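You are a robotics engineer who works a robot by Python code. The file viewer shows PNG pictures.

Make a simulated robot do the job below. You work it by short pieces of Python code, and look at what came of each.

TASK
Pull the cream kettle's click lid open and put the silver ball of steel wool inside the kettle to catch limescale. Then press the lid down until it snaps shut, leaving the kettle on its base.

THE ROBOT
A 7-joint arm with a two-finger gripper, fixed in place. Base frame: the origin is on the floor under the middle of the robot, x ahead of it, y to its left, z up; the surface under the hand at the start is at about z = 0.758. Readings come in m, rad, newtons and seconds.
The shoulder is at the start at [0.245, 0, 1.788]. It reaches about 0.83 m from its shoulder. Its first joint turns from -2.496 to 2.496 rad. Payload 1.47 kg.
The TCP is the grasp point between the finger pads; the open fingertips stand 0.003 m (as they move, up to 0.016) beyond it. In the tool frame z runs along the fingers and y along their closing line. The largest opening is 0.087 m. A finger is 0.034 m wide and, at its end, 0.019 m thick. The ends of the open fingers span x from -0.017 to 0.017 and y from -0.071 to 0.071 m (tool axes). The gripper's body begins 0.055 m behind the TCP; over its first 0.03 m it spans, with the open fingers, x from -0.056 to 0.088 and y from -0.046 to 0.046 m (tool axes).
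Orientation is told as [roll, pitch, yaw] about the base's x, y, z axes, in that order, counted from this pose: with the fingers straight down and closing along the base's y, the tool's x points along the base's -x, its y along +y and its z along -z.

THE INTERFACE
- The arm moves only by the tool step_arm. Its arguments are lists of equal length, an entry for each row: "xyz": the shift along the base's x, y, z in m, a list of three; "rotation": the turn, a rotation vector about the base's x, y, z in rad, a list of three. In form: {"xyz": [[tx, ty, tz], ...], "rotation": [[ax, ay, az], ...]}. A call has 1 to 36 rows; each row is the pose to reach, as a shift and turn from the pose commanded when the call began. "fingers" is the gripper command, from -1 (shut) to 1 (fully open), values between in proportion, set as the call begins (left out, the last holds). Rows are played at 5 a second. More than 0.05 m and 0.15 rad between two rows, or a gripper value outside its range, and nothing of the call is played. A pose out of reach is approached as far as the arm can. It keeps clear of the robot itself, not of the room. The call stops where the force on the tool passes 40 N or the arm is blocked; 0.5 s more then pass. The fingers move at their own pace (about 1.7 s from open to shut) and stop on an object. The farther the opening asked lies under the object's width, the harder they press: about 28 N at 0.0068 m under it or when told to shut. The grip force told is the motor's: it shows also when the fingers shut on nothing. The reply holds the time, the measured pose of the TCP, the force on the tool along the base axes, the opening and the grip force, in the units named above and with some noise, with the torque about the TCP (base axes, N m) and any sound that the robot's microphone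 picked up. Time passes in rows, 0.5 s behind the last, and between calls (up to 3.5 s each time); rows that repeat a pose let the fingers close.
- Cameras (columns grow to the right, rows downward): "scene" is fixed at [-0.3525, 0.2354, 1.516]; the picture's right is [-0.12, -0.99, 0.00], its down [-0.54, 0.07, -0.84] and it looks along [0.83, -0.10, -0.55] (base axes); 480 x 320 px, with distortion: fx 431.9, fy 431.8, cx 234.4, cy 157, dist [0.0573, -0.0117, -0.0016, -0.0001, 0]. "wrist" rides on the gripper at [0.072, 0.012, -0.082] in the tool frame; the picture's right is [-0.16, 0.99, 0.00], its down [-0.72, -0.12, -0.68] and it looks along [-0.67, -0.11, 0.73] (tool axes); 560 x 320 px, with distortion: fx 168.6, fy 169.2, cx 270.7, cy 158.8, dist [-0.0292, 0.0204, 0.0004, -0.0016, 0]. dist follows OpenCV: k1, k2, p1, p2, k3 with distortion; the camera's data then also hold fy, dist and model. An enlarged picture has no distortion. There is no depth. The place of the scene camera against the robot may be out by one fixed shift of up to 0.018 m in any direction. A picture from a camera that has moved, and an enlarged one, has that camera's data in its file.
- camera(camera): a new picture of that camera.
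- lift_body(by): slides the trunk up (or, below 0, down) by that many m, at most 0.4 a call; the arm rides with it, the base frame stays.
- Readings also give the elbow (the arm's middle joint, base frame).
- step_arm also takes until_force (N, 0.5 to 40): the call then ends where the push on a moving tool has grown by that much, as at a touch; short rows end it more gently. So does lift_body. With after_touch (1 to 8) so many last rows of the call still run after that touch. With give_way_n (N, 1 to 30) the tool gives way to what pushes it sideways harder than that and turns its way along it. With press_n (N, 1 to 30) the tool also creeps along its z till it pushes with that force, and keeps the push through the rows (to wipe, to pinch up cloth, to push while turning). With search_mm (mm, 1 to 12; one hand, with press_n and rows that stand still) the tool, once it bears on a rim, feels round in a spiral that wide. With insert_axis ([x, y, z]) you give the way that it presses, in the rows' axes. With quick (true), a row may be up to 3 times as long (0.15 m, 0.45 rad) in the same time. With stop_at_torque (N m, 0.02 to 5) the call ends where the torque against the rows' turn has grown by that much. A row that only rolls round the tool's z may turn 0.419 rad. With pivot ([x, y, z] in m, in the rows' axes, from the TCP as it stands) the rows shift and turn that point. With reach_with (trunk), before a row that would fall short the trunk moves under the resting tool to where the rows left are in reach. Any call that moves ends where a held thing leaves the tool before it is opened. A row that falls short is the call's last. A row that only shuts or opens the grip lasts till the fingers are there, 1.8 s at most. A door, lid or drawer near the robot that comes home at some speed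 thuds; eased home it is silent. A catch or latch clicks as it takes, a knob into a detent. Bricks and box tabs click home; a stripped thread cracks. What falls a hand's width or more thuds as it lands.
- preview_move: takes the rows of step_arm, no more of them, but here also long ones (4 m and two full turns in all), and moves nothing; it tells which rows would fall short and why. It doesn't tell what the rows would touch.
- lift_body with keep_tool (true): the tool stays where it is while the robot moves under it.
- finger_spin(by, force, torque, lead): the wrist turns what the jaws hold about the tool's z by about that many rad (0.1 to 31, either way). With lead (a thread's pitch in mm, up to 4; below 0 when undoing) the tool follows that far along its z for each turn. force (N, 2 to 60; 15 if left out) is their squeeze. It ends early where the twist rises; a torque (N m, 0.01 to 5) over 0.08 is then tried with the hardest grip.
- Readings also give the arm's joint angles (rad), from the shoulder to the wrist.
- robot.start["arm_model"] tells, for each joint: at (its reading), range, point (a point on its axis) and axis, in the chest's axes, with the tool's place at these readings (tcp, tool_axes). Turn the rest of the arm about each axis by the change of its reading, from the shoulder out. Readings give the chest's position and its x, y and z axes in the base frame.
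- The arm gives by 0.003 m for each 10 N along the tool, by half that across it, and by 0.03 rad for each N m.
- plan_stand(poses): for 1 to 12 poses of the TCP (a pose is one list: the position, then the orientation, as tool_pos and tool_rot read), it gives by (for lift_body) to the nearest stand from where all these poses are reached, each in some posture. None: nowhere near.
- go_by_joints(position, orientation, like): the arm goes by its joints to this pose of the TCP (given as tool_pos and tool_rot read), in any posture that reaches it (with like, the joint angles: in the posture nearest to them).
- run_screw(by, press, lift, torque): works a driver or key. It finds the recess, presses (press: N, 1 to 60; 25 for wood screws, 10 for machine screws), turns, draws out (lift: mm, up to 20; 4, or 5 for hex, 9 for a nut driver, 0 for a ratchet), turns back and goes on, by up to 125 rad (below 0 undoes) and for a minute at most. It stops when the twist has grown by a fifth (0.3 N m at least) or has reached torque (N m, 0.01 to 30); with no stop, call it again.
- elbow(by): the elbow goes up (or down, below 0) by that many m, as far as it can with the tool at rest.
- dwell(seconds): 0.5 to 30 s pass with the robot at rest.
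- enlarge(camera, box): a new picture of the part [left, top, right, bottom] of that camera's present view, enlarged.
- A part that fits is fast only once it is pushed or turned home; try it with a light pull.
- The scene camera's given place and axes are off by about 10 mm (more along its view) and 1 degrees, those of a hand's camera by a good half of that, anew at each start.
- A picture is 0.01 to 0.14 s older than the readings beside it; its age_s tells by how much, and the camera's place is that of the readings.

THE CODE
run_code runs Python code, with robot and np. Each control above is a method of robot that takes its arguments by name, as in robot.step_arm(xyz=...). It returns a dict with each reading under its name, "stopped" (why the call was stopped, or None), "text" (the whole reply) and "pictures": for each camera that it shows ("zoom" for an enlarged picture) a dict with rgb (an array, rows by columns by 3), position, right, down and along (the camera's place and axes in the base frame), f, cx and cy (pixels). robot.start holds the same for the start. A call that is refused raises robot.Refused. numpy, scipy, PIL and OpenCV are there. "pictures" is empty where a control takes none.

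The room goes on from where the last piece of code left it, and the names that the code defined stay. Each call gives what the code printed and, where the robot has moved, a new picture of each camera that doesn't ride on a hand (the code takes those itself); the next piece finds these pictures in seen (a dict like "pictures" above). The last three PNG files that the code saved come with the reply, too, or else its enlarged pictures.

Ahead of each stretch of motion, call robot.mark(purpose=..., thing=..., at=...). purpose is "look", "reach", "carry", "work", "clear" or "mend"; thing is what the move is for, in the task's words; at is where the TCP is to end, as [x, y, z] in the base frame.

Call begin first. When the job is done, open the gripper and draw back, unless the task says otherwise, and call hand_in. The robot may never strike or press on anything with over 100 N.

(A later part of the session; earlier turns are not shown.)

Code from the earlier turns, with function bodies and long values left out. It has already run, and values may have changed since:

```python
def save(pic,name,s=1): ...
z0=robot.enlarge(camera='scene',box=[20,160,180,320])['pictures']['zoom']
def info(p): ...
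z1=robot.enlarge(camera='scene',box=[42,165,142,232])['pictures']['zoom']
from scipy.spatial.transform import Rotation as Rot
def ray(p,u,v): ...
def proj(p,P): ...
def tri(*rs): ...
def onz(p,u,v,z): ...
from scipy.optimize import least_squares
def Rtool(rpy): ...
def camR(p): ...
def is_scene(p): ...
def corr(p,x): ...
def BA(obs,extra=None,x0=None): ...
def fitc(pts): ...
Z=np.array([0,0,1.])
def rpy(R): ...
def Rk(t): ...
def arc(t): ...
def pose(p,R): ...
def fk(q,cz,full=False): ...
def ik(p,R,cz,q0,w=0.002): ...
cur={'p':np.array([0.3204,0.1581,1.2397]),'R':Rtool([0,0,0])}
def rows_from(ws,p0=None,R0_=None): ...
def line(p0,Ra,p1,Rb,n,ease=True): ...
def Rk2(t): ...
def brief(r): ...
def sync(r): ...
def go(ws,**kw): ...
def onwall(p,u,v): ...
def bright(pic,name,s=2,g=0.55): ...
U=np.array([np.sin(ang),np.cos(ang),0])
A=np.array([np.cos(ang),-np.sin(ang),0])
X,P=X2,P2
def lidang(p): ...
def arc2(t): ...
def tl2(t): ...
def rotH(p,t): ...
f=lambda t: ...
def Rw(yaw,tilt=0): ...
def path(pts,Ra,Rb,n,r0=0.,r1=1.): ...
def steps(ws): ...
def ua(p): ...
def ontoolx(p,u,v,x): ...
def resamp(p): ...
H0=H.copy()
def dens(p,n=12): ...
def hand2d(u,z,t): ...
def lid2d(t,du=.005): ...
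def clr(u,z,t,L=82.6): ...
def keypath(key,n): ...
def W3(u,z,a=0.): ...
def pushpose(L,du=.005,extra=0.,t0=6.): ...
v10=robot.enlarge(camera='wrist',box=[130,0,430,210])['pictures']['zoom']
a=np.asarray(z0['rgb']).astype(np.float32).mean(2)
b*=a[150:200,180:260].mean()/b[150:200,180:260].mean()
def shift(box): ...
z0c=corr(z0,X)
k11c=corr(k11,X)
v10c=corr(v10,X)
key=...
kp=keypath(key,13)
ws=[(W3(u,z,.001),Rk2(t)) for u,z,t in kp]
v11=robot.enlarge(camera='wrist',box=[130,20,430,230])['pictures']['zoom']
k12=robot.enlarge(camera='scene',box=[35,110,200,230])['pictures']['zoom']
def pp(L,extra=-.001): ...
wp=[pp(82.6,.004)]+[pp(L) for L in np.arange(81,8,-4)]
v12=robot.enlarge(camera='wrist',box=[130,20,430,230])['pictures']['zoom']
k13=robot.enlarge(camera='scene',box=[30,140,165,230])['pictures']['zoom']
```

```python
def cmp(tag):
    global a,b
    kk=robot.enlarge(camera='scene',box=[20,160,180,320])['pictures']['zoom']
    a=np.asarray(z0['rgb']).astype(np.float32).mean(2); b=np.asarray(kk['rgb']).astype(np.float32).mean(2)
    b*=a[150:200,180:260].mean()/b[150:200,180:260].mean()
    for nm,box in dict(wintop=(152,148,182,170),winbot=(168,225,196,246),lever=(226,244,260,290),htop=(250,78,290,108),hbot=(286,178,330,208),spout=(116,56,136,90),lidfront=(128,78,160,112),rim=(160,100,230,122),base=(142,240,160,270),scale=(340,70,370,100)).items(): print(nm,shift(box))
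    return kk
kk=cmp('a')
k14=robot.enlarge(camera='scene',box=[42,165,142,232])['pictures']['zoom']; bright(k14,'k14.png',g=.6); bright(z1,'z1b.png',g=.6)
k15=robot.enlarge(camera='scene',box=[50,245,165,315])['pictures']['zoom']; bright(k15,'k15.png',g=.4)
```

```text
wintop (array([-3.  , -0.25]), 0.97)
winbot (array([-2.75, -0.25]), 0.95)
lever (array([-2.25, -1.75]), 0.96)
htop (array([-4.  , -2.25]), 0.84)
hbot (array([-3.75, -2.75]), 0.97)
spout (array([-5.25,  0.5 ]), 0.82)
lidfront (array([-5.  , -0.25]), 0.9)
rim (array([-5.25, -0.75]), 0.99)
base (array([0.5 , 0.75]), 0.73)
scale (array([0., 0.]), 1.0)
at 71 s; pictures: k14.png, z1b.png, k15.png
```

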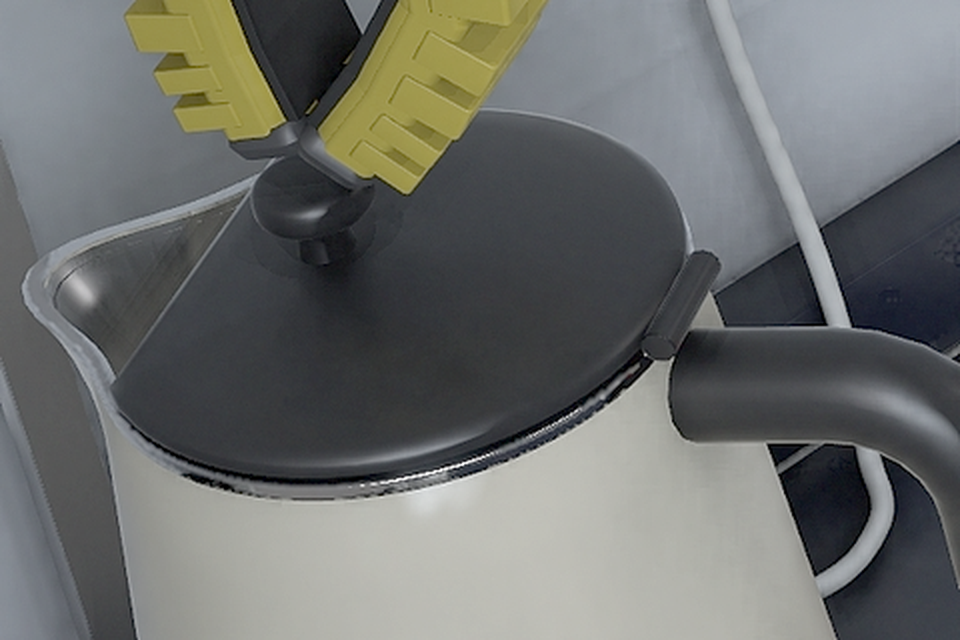

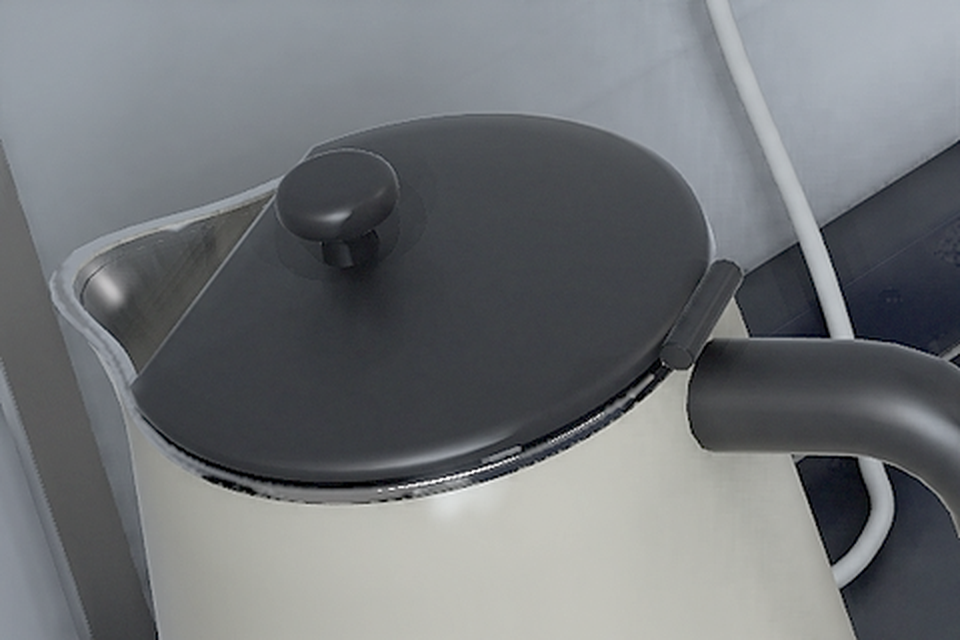

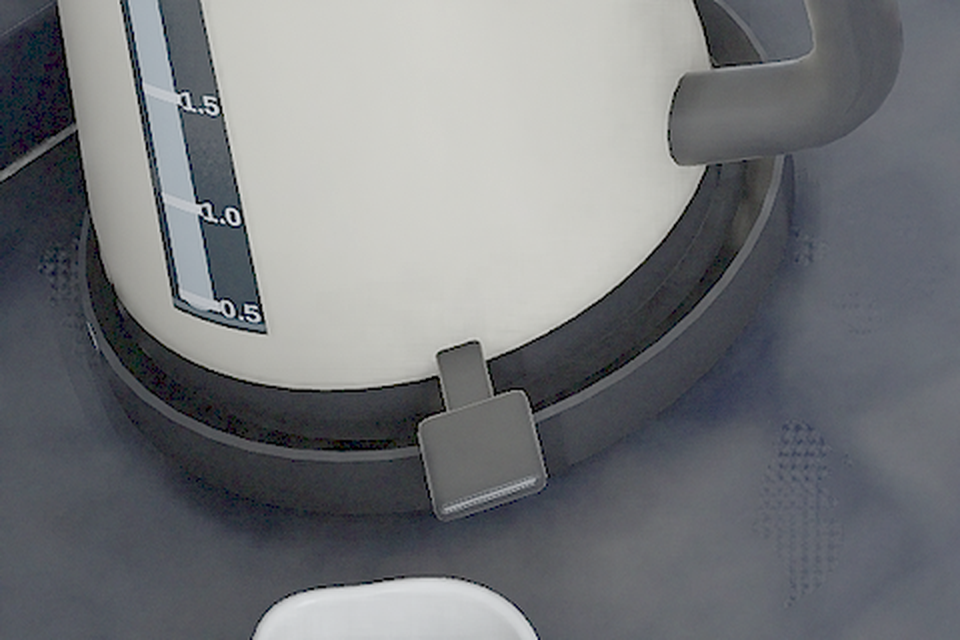

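```python
def presspose(u,z,t): return (W3(u,z,.001),Rk2(t))
wp=[presspose(.0725,1.020,11.5),presspose(.075,1.016,9.5),presspose(.076,1.0135,8.5)]+[presspose(.0755-.0004*i,1.0115-.002*i,8) for i in range(6)]
print(robot.preview_move(**rows_from(wp))['text'])
robot.mark(purpose='work',thing="kettle's click lid",at=[float(v) for v in presspose(.075,1.008,8)[0]])
r=go(wp,until_force=12); print(ua(cur['p']))
kk=cmp('b')
k14=robot.enlarge(camera='scene',box=[42,165,142,232])['pictures']['zoom']; bright(k14,'k14.png',g=.6)
```

```text
every row is in reach
t: 73.2
tool_pos: [0.3582, 0.4774, 1.0133]
tool_rot: [0.141, 0.005, -0.254]
ft_force: [-0.5, 0.6, 1.7]
ft_torque: [-0.01, 0.01, 0.0]
gripper_width: 0.0002
finger_force: 18.8
joint angles: [-0.852, 0.375, -0.319, 0.082, -0.274, -0.464, 1.709]
elbow: [0.3324, 0.2897, 1.2591]
joints allow a turn about the tool's z of: [1.396, -4.712]
trunk travel left (down, up): [-0.796, 0.444]
chest position: [0.0009, 0.0009, 1.4215]
chest axes: [[1.0, 0.0, 0.0001], [0.0, 1.0, 0.0004], [-0.0001, -0.0004, 1.0]]
stops so far: 1
stopped in row 8: the force on the tool changed by as much as was asked; the commanded pose now lies on the row's line, as far along as the tool got
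[0.0769 0.001  1.0133]
wintop (array([-3.25, -0.5 ]), 0.98)
winbot (array([-2.75, -0.25]), 0.95)
lever (array([-2.25, -1.75]), 0.96)
htop (array([-4.  , -2.25]), 0.84)
hbot (array([-3.75, -2.75]), 0.97)
spout (array([-5.25,  0.5 ]), 0.82)
lidfront (array([-5.  , -0.25]), 0.9)
rim (array([-5.25, -0.75]), 0.99)
base (array([0., 0.]), 0.79)
scale (array([0., 0.]), 1.0)
at 73 s; pictures: scene, k14.png
```

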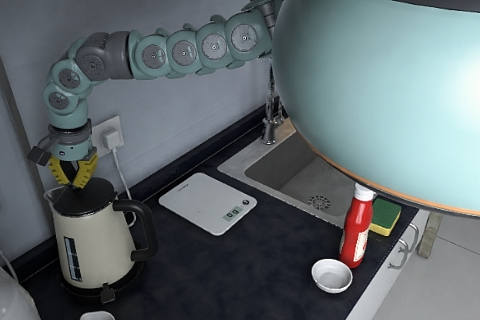

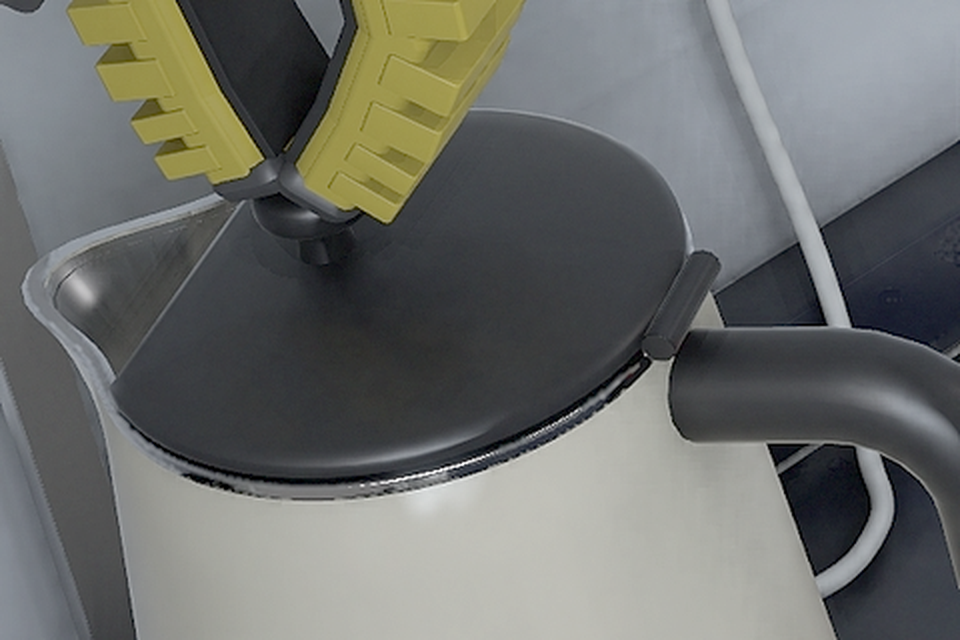

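```python
C=H0+0.0605*U
def oncone(u,v):
    o,d=ray(z0c,u,v)
    for t in np.arange(.8,1.2,.0005):
        p=o+t*d; rad=0.06+(0.967-p[2])*(0.079-0.06)/(0.967-0.79)
        if np.hypot(*(p-C)[:2])<rad: return p
def onmid(u,v):
    o,d=ray(z0c,u,v); return o+d*((H0-o)@A)/(d@A)
F={'wintop':(oncone(167,157),(-3.1,-.35)),'winbot':(oncone(182,238),(-2.75,-.25)),'lever':(oncone(240,252),(-2.25,-1.75)),'hbot':(onmid(305,192),(-3.75,-2.75))}
for k,v in F.items(): print(k,ua(v[0]))
F2={'hA':(P['hA'],((658-677)/2,(347-357)/2)),'hB':(P['hB'],((706-728)/2,(259-268)/2)),'cA':(P['cA'],((112-133)/2,(388-388)/2)),'knob':(P['knob'],((314-338)/2,(192-195)/2)),'spout':(W3(.1426,.9657),((24-52)/2,(294-291)/2))}
B0=np.r_[C[:2],.775]; z1c=corr(z1,X)
def T(x,p): return B0+Rot.from_rotvec(x[3]*U+x[4]*A+x[5]*Z).apply(p-B0)+x[0]*U+x[1]*A+x[2]*Z
def res(x):
    r_=[]
    for p,sft in F.values(): r_+=list((proj(z0c,T(x,p))-proj(z0c,p))[0]-sft)
    for p,sft in F2.values(): r_+=list(((proj(z1c,T(x,p))-proj(z1c,p))[0]-sft)/2)
    p=np.r_[C[:2],.967]; d=T(x,p)-p; r_+=[(d@U-.0053)/.001*.4,(d@A-.001)/.0015*.4]
    return np.array(r_)
s=least_squares(res,np.zeros(6),x_scale=[.001]*3+[.01]*3); print('mm',s.x[:3]*1000,'deg',np.degrees(s.x[3:]),s.fun.round(1))
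bright(z0,'z0b.png',s=3,g=.4); bright(kk,'kkb.png',s=3,g=.4)
```

```text
wintop [ 0.0751 -0.0639  0.9142]
winbot [ 0.078  -0.0746  0.8102]
lever [ 0.0218 -0.0687  0.7908]
hbot [-0.0278 -0.      0.8135]
mm [5.1676 0.4954 0.0659] deg [ 0.0179 -0.0262  1.7041] [-0.1 -0.1  0.  -0.1 -0.1  0.   0.   0.   0.1  0.  -0.  -0.2  0.   0.1
 -0.   0.1  0.1  0.1 -0.  -0.1]
at 73 s; pictures: z0b.png, kkb.png
```

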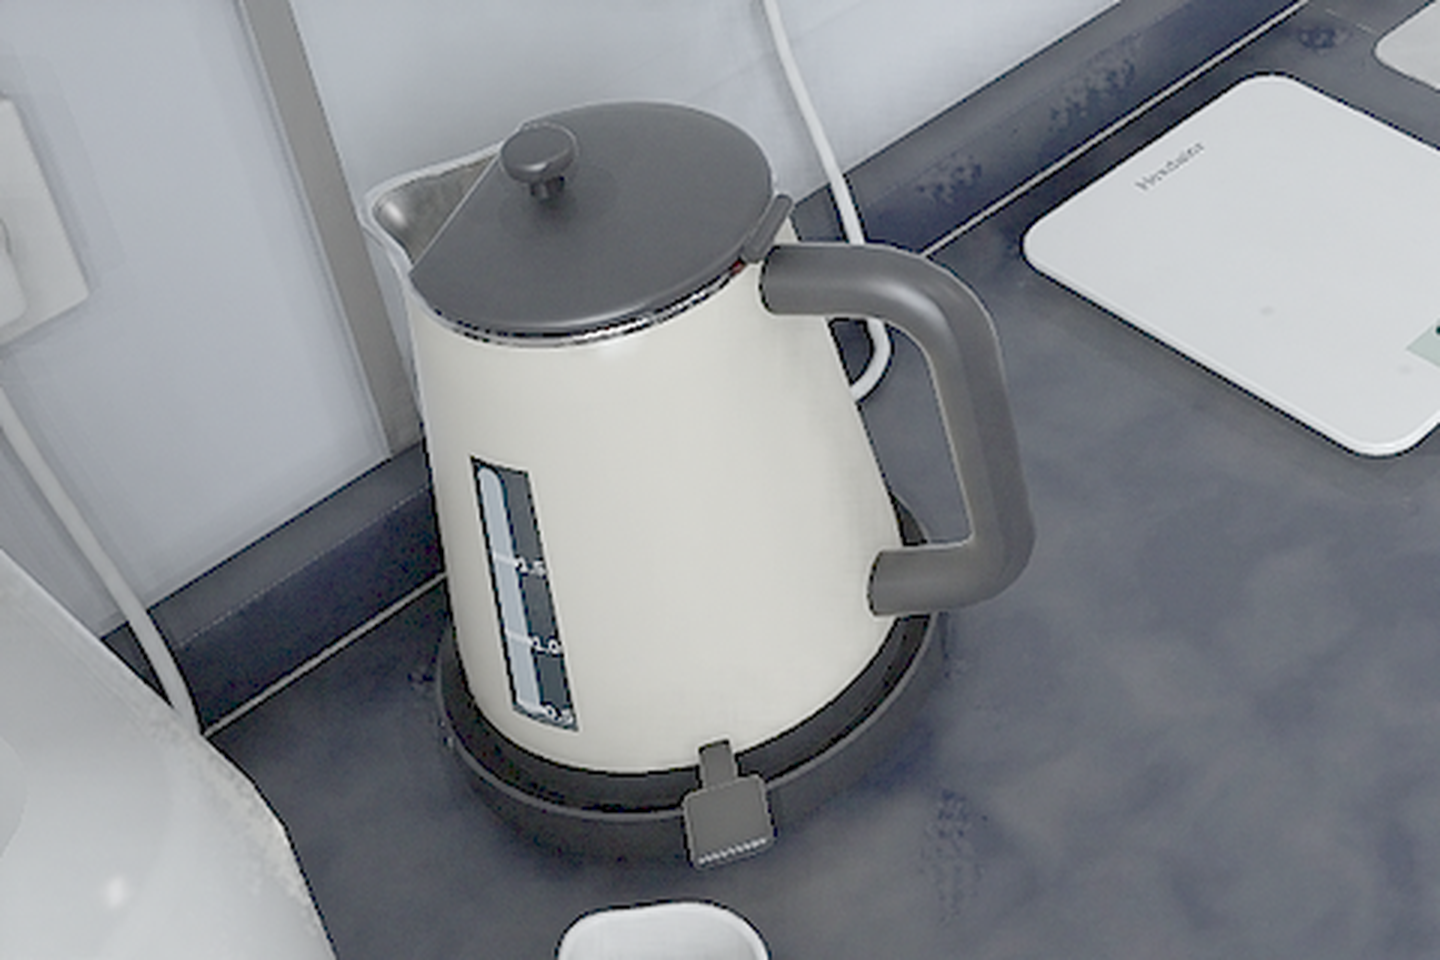

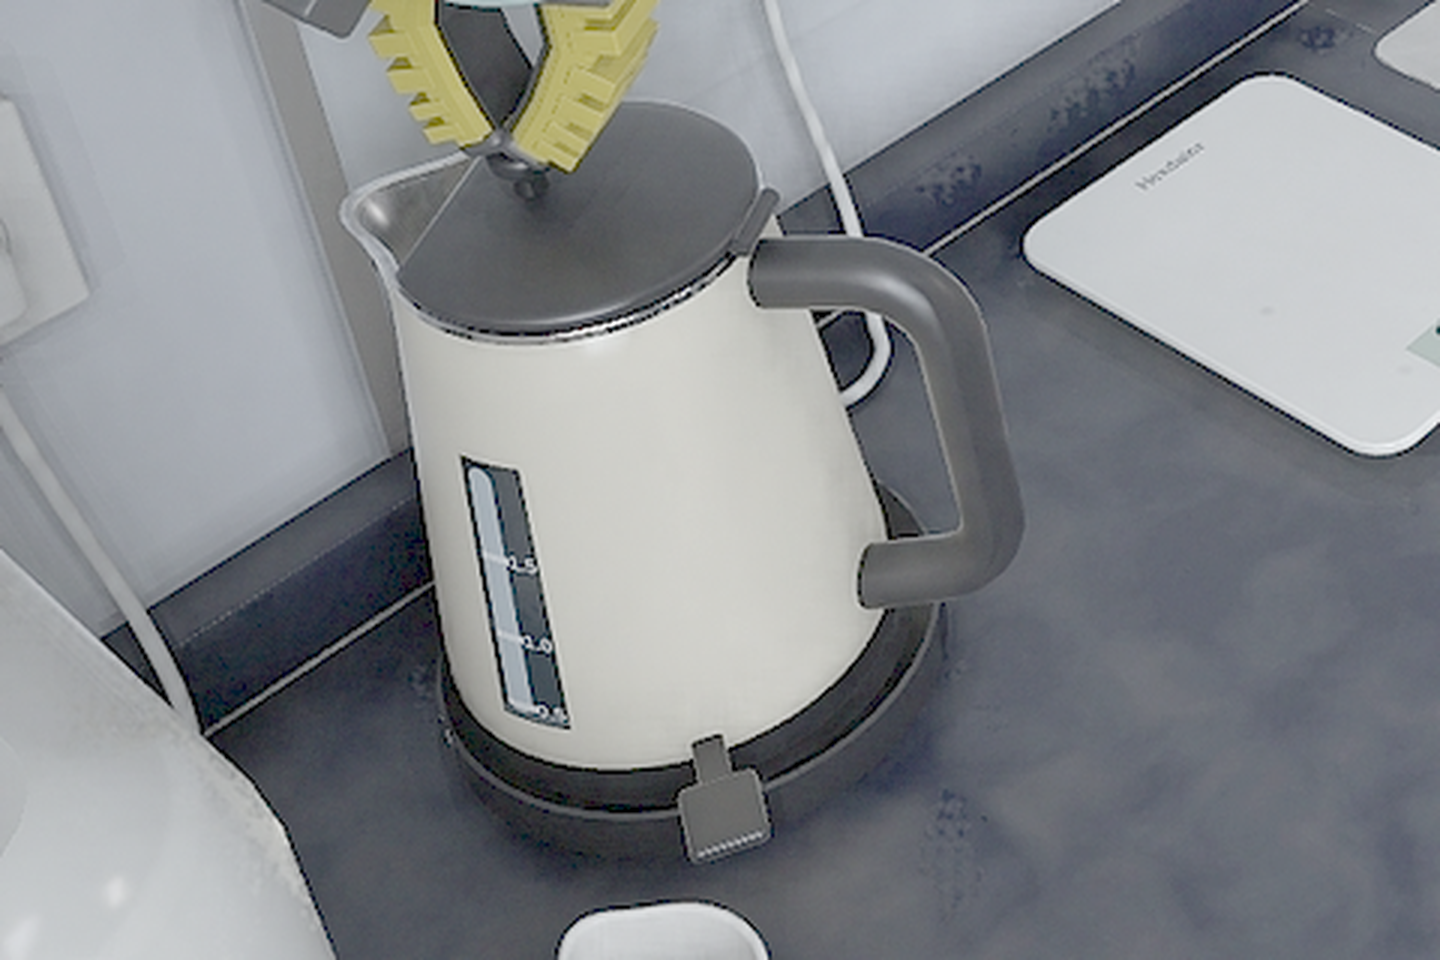

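```python
end=W3(0.0,1.115,.001)
ws=path([cur['p'],W3(.068,1.05,.001),W3(.04,1.09,.001),end],cur['R'],Rk2(18),7)
pv=robot.preview_move(**rows_from(ws))['text']; print(steps(ws),pv)
if pv.startswith('every'):
    robot.mark(purpose='clear',thing="kettle",at=[float(v) for v in end])
    r=go(ws,fingers=1)
    kk=cmp('c'); bright(kk,'kk.png',g=.55)
    v13=robot.camera(camera='wrist')['pictures']['wrist']; bright(v13,'v13.png',g=.6)
```

```text
(np.float64(0.0244), 0.031) every row is in reach
t: 75.0
tool_pos: [0.3382, 0.4012, 1.1136]
tool_rot: [0.307, 0.001, -0.257]
ft_force: [0.1, -0.6, -0.3]
ft_torque: [-0.02, -0.01, 0.0]
gripper_width: 0.0871
finger_force: 0.0
joint angles: [-1.112, 0.178, -0.506, 0.476, -1.044, -0.661, 1.1]
elbow: [0.2169, 0.2279, 1.2531]
joints allow a turn about the tool's z of: [1.92, -4.014]
trunk travel left (down, up): [-0.796, 0.444]
chest position: [0.0008, 0.0007, 1.4215]
chest axes: [[1.0, 0.0, 0.0], [0.0, 1.0, 0.0], [0.0, 0.0, 1.0]]
stops so far: 1
wintop (array([-3.25, -0.5 ]), 0.98)
winbot (array([-2.75, -0.25]), 0.95)
lever (array([-2.25, -1.75]), 0.96)
htop (array([-4.  , -2.25]), 0.84)
hbot (array([-3.75, -2.75]), 0.97)
spout (array([-5.25,  0.5 ]), 0.82)
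lidfront (array([-5.  , -0.25]), 0.9)
rim (array([-5.25, -0.75]), 0.99)
base (array([0., 0.]), 0.79)
scale (array([0., 0.]), 1.0)
at 75 s; pictures: scene, kk.png, v13.png
```

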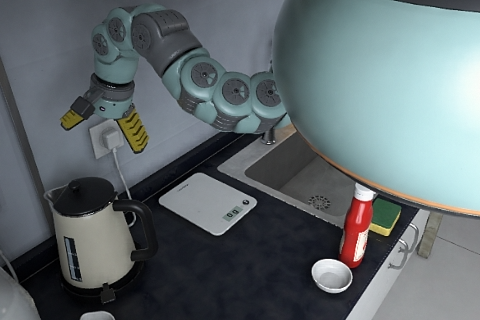

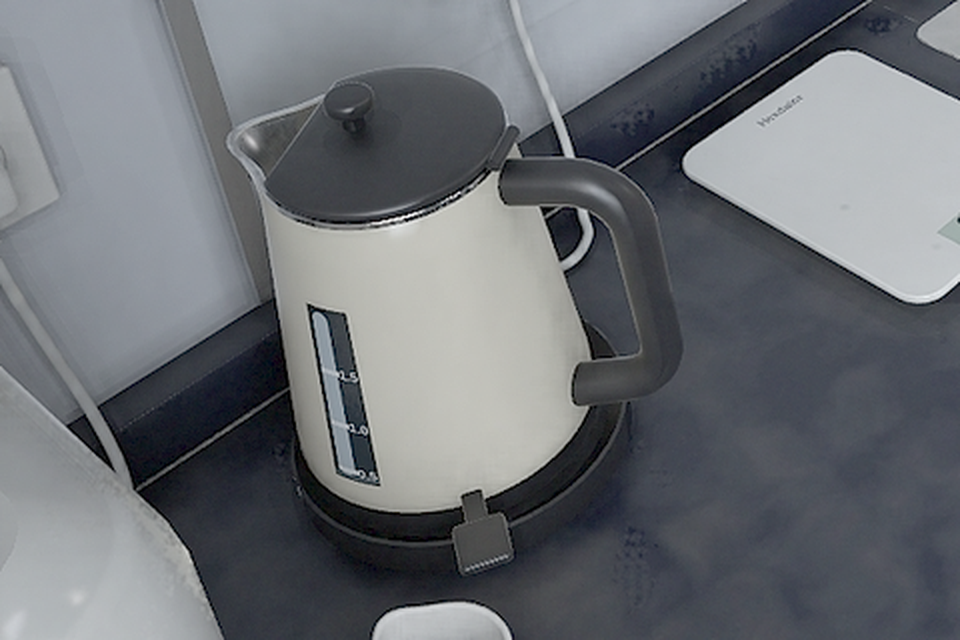

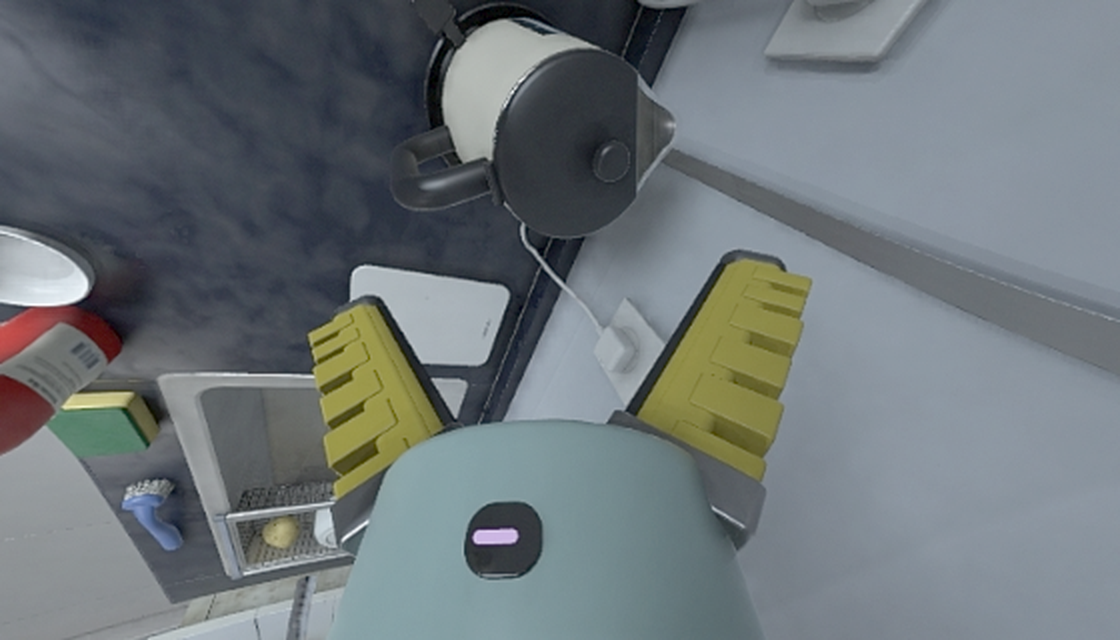

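Request:
hand_in()

```text
Handed in.
```

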